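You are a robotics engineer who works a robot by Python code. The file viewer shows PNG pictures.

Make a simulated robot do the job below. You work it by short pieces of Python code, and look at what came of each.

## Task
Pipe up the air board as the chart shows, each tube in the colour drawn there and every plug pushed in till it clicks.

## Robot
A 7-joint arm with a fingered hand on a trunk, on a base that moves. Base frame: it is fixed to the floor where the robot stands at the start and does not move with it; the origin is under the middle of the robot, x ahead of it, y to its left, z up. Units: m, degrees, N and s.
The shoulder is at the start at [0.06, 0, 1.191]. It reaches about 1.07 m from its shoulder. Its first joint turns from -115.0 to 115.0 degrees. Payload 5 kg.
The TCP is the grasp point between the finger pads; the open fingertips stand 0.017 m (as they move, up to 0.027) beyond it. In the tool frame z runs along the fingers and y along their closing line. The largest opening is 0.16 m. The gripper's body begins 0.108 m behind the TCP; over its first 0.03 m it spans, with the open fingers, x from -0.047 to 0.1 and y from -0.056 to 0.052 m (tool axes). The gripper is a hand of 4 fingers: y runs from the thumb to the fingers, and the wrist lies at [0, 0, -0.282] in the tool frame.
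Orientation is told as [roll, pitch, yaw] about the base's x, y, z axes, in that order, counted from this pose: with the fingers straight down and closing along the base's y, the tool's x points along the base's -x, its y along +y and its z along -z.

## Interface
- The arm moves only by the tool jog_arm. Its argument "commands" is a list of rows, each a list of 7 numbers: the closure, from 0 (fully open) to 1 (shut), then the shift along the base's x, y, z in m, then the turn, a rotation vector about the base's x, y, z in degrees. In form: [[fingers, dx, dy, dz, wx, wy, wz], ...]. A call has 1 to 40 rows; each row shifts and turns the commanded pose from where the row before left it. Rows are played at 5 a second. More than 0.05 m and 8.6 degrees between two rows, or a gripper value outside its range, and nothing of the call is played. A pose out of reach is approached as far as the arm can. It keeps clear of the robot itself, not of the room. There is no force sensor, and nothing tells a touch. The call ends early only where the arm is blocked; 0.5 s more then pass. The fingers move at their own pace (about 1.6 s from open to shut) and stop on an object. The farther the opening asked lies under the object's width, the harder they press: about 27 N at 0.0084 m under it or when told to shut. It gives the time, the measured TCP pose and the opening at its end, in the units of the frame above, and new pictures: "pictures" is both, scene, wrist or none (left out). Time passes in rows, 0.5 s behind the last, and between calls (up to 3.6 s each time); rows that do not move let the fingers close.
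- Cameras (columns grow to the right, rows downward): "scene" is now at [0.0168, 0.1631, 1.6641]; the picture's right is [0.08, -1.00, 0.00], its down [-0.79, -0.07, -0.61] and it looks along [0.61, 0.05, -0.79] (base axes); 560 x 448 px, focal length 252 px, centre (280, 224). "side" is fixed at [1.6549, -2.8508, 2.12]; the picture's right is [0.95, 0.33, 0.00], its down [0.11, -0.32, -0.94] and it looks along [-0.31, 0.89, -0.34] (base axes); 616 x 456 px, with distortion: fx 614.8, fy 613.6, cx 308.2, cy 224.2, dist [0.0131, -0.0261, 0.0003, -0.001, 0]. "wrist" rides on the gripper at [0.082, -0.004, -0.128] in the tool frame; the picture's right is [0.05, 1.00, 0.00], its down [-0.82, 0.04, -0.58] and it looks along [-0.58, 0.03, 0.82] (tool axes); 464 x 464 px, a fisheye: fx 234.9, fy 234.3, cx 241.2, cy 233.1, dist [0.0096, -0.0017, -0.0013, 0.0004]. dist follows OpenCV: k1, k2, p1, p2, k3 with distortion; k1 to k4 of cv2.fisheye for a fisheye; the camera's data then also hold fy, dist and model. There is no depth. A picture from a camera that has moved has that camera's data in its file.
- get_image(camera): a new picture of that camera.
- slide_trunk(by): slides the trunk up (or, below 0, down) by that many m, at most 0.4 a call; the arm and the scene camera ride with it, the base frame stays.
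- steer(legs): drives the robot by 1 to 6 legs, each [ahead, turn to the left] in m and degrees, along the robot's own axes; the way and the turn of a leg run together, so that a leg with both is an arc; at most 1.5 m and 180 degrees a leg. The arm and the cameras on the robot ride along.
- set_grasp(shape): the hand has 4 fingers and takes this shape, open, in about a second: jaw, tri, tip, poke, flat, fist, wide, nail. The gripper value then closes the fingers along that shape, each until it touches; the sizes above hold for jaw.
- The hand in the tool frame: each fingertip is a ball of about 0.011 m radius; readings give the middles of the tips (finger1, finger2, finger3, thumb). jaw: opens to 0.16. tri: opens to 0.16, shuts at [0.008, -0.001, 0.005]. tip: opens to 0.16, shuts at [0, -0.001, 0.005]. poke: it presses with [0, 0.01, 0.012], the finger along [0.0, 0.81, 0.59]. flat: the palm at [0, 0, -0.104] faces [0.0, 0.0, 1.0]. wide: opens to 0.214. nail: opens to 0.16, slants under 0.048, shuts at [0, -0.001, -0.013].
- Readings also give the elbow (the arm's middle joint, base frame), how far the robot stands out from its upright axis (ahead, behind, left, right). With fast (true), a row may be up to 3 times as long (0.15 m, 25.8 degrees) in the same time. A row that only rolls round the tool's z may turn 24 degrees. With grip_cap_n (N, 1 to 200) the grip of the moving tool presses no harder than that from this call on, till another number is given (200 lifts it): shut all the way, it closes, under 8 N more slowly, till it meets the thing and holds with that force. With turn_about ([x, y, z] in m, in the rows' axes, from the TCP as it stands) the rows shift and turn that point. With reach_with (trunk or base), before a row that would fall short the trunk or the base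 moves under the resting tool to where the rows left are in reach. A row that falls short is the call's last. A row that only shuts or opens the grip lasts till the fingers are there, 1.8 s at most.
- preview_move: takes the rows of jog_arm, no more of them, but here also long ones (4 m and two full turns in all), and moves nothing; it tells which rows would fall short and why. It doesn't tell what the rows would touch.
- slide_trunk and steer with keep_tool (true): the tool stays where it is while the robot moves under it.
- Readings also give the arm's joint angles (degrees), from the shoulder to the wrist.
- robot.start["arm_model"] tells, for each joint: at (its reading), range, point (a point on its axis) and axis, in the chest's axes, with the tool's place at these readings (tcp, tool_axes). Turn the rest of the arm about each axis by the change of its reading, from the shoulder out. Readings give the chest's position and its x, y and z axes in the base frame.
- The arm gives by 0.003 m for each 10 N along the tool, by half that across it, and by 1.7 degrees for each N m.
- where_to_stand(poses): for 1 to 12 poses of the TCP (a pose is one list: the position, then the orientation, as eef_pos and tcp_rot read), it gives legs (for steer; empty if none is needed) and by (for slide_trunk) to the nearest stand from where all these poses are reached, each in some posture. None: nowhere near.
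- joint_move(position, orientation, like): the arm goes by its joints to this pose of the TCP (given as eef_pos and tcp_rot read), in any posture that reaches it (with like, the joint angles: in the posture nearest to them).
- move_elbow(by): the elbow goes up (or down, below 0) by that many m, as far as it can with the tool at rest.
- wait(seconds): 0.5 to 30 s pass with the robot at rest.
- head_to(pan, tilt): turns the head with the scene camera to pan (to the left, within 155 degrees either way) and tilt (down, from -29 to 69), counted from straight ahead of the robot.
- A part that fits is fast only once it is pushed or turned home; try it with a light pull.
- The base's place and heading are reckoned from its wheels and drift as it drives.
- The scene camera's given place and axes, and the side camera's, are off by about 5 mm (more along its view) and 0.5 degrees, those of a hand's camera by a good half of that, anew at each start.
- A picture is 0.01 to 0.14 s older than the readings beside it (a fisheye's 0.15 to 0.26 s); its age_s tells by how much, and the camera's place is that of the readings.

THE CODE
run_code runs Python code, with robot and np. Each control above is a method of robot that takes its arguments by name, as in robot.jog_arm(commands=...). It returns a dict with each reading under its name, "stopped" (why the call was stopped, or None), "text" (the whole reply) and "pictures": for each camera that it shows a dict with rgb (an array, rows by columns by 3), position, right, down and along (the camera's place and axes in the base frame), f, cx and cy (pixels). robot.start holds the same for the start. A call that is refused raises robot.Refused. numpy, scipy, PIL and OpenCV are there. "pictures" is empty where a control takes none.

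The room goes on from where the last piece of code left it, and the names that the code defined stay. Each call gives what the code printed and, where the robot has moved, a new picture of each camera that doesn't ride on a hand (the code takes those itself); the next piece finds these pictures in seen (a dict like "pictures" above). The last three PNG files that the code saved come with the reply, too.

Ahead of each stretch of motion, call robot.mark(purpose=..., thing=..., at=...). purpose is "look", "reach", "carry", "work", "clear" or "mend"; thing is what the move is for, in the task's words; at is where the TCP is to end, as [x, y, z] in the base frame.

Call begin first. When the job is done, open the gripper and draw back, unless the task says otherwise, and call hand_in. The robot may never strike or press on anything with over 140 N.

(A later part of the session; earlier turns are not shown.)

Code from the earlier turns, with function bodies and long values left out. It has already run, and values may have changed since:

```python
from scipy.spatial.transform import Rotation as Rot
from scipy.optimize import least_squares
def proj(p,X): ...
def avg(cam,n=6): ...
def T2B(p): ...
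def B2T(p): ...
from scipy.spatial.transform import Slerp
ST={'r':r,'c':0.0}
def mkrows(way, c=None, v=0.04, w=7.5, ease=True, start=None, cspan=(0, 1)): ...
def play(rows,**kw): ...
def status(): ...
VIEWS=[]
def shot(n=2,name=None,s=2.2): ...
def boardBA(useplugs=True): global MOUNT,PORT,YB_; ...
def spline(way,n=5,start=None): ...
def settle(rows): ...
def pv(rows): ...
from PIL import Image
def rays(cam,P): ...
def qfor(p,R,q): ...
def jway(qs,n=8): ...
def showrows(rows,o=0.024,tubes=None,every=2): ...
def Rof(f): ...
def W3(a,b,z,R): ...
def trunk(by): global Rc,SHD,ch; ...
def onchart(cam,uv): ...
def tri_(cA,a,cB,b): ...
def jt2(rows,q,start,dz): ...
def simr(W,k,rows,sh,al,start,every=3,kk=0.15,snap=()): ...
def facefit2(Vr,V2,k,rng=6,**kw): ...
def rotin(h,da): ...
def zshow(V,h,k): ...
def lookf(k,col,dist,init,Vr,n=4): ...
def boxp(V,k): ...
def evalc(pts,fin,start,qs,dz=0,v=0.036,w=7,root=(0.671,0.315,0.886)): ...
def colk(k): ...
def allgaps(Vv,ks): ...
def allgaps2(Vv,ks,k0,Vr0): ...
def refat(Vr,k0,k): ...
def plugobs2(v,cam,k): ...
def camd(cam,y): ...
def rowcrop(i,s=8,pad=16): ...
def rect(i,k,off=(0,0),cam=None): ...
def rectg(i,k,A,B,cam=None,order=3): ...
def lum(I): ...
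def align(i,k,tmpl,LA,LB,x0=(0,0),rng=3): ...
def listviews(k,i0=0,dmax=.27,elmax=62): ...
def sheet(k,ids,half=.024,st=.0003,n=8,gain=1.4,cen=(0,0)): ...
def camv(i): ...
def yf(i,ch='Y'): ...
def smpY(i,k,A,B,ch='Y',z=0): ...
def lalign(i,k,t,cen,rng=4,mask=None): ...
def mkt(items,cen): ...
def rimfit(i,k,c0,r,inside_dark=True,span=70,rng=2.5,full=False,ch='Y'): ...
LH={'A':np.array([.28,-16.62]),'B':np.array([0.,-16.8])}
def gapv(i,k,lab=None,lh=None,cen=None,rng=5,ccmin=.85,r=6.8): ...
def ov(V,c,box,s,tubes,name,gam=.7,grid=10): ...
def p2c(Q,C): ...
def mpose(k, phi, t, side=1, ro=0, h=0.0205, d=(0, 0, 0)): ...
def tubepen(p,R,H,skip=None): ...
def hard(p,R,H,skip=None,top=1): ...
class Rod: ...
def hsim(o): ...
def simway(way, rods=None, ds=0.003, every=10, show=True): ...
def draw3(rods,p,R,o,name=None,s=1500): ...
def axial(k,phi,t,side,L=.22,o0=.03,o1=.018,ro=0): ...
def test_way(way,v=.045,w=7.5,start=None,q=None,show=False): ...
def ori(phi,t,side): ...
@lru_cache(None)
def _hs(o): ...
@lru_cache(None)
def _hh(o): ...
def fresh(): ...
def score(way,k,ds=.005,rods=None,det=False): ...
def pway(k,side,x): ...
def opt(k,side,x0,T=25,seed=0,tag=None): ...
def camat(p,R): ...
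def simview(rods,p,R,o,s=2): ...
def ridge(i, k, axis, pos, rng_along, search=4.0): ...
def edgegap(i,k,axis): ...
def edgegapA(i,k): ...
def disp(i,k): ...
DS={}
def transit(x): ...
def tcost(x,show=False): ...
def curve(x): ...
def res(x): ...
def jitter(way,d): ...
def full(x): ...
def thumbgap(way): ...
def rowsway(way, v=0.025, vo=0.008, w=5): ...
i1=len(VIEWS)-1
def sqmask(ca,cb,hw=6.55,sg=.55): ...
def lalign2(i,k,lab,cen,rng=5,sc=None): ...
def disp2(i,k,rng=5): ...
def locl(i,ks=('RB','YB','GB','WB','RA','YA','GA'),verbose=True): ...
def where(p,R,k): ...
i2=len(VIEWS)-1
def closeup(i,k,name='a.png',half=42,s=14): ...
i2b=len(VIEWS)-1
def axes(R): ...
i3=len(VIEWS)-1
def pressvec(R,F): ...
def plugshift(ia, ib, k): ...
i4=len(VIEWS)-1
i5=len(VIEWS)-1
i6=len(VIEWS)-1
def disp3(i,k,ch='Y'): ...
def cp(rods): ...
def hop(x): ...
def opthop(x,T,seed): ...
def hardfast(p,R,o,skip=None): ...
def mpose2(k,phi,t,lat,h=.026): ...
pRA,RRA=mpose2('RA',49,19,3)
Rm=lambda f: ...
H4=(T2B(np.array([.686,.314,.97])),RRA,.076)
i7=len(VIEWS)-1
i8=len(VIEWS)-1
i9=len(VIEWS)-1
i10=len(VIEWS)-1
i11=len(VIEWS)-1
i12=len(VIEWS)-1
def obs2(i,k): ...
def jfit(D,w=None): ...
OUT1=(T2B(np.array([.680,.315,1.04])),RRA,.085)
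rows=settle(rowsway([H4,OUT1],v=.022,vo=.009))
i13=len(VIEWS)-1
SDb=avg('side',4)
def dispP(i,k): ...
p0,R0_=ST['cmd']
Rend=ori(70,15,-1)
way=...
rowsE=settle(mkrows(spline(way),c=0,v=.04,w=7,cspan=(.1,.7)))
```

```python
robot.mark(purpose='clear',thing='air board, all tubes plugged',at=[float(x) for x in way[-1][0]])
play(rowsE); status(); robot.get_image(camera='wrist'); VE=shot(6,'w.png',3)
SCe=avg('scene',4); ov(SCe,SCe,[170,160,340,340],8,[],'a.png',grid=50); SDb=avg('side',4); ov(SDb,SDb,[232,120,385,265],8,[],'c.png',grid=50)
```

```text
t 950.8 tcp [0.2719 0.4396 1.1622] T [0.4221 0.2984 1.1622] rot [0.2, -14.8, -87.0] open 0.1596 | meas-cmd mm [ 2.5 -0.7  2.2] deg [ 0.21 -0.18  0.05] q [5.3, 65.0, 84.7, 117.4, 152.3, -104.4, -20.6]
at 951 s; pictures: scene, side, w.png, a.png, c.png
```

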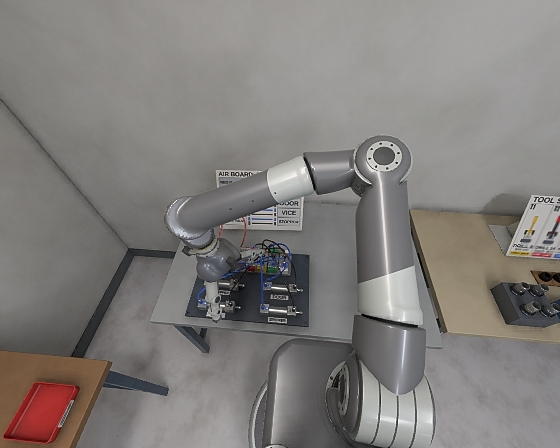

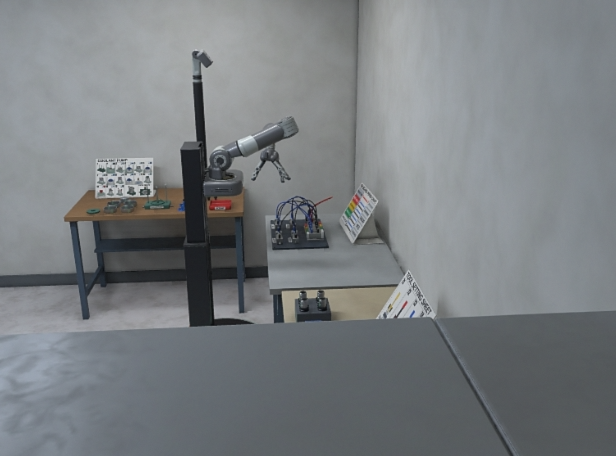

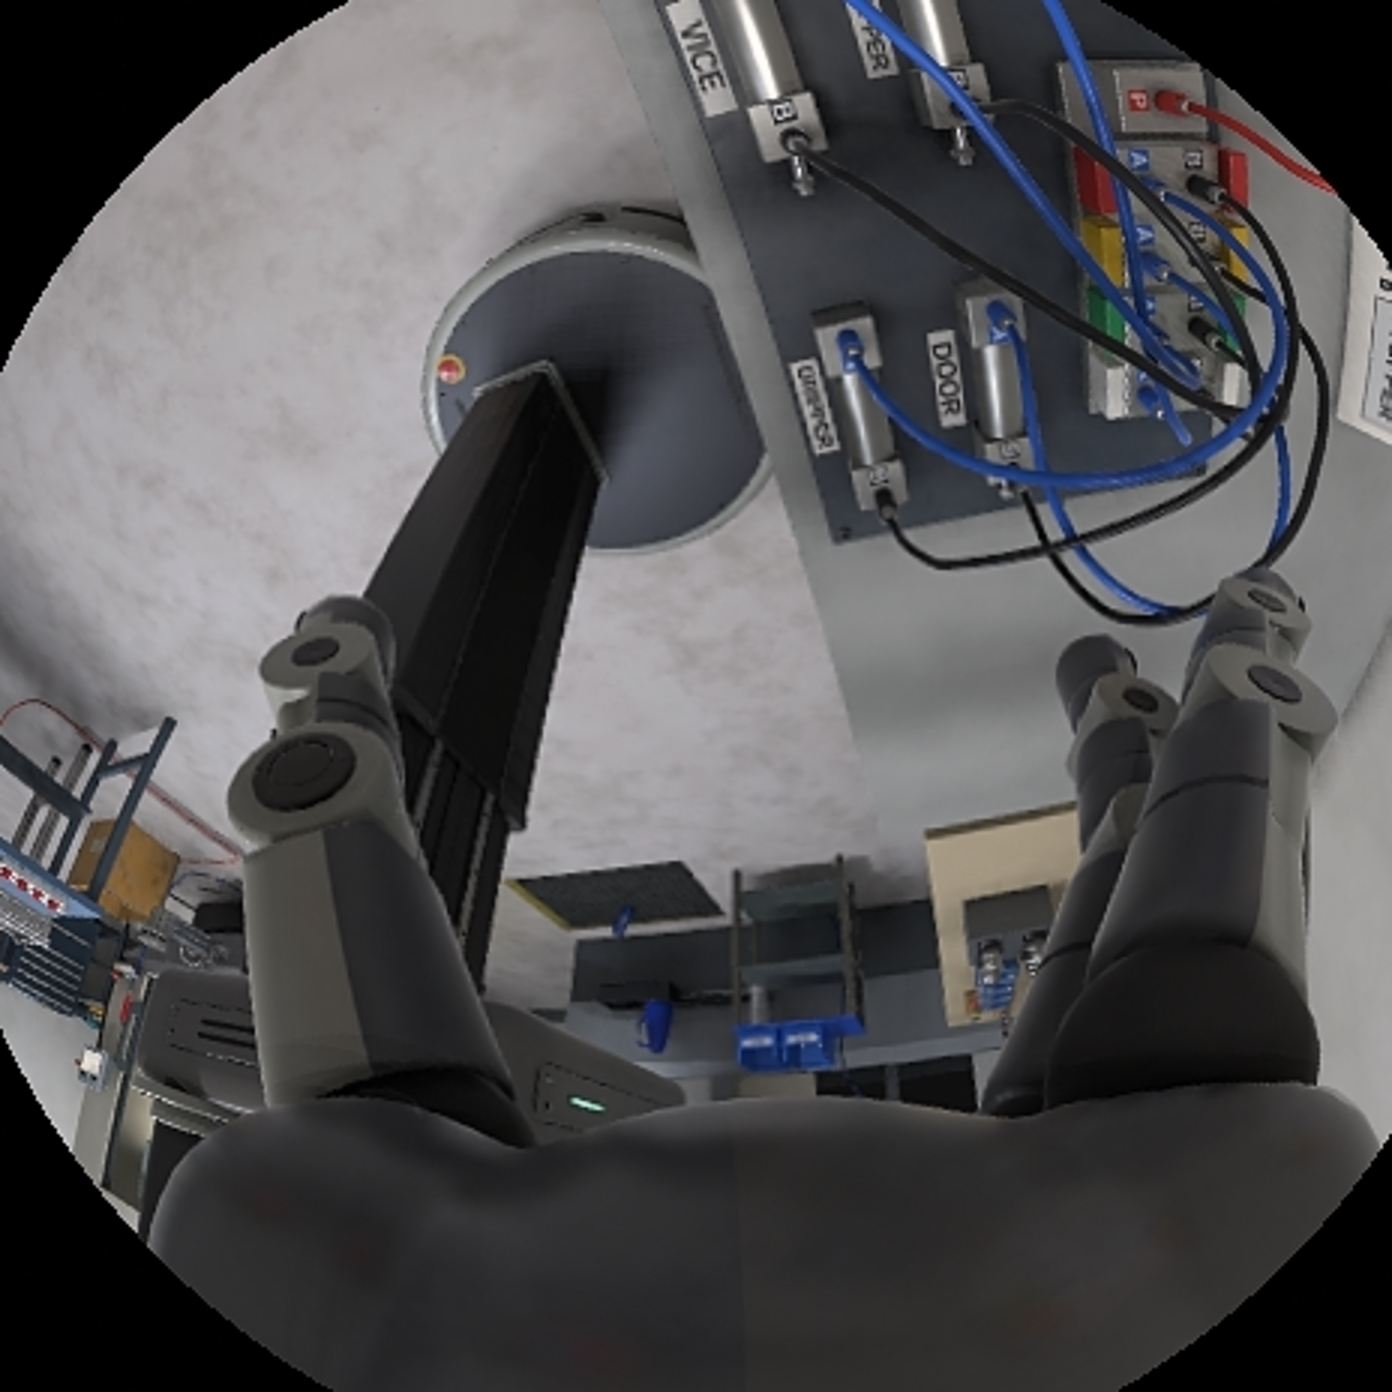

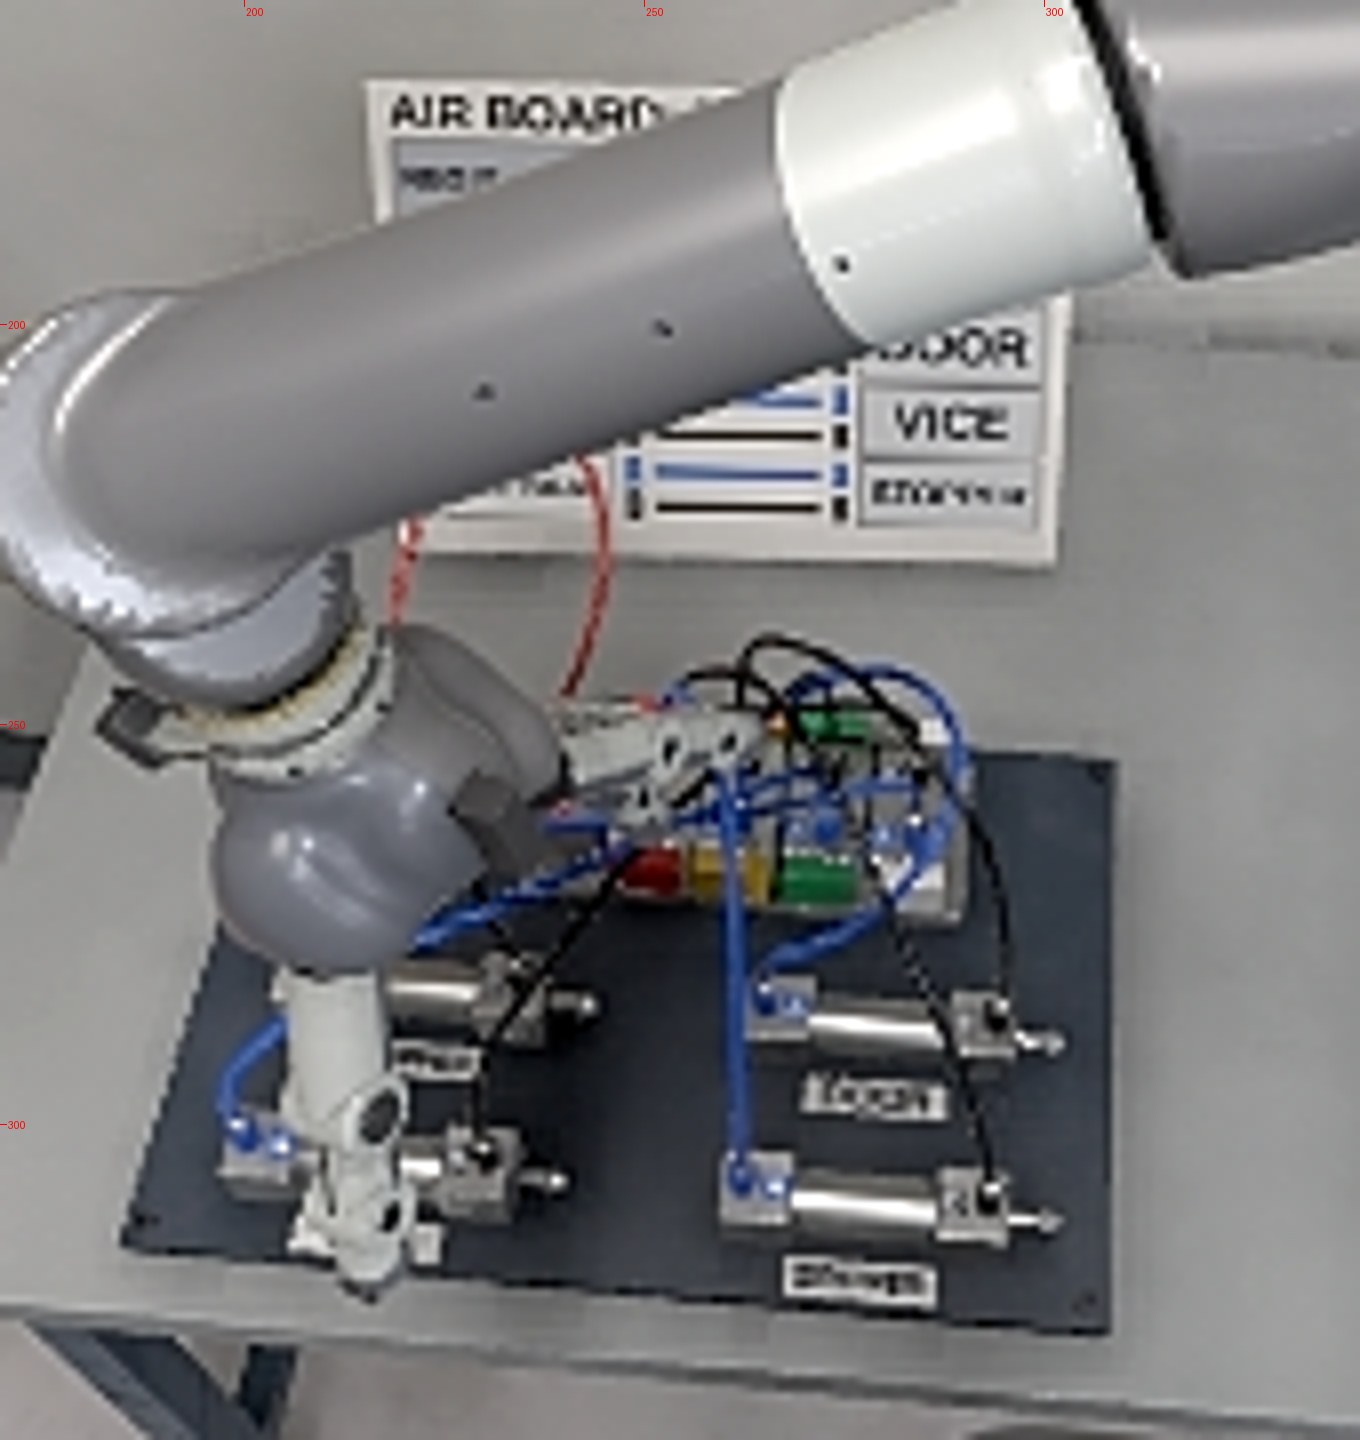

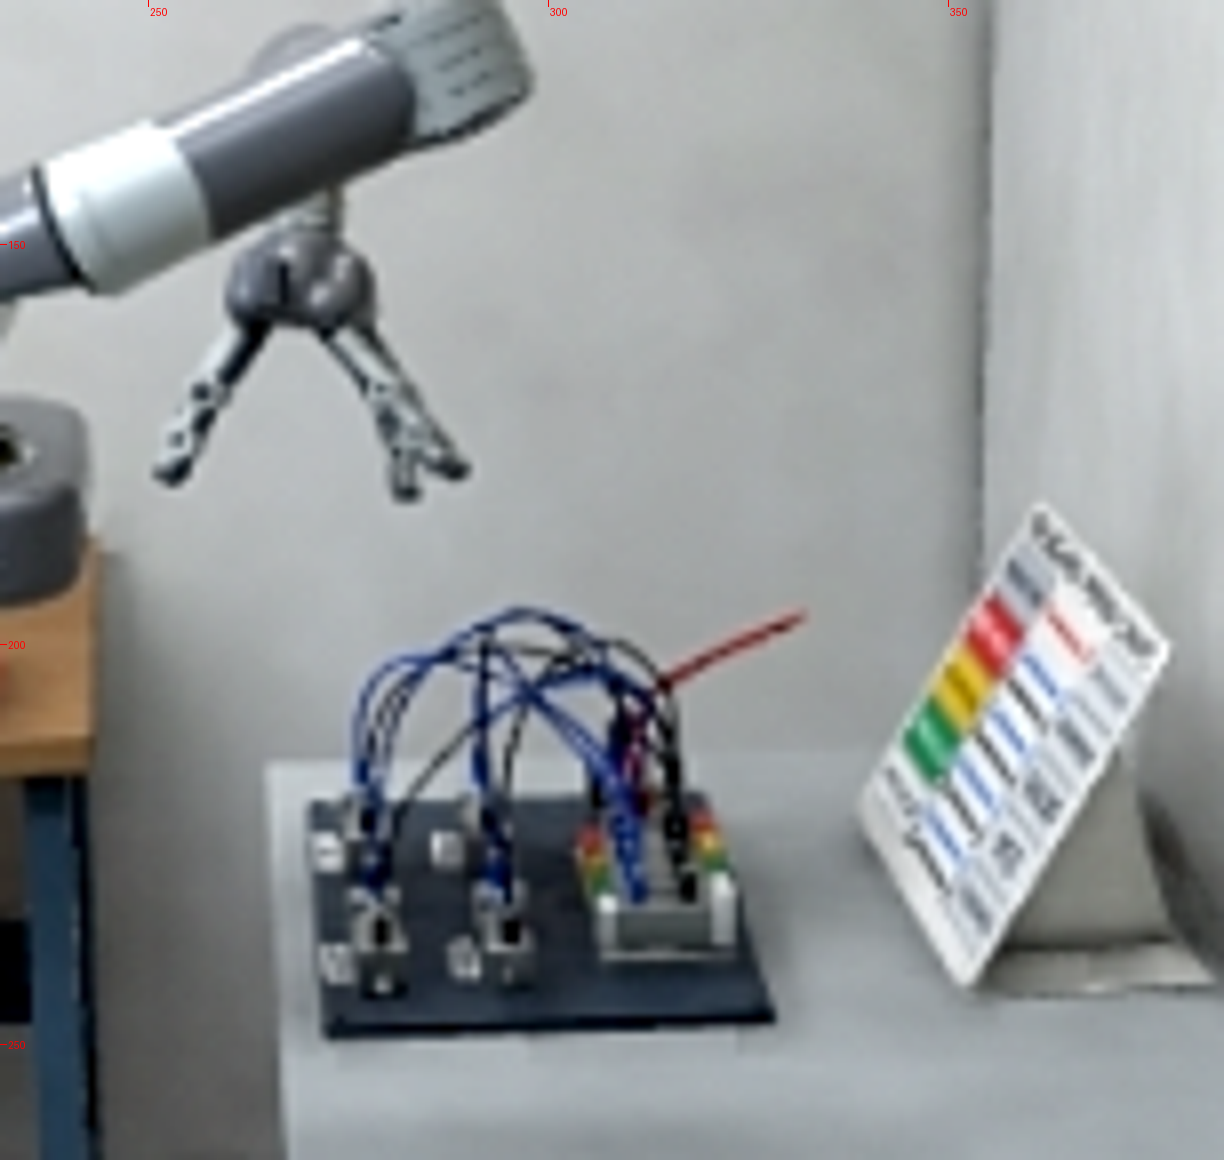

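Request:
hand_in()

```text
Handed in.
```

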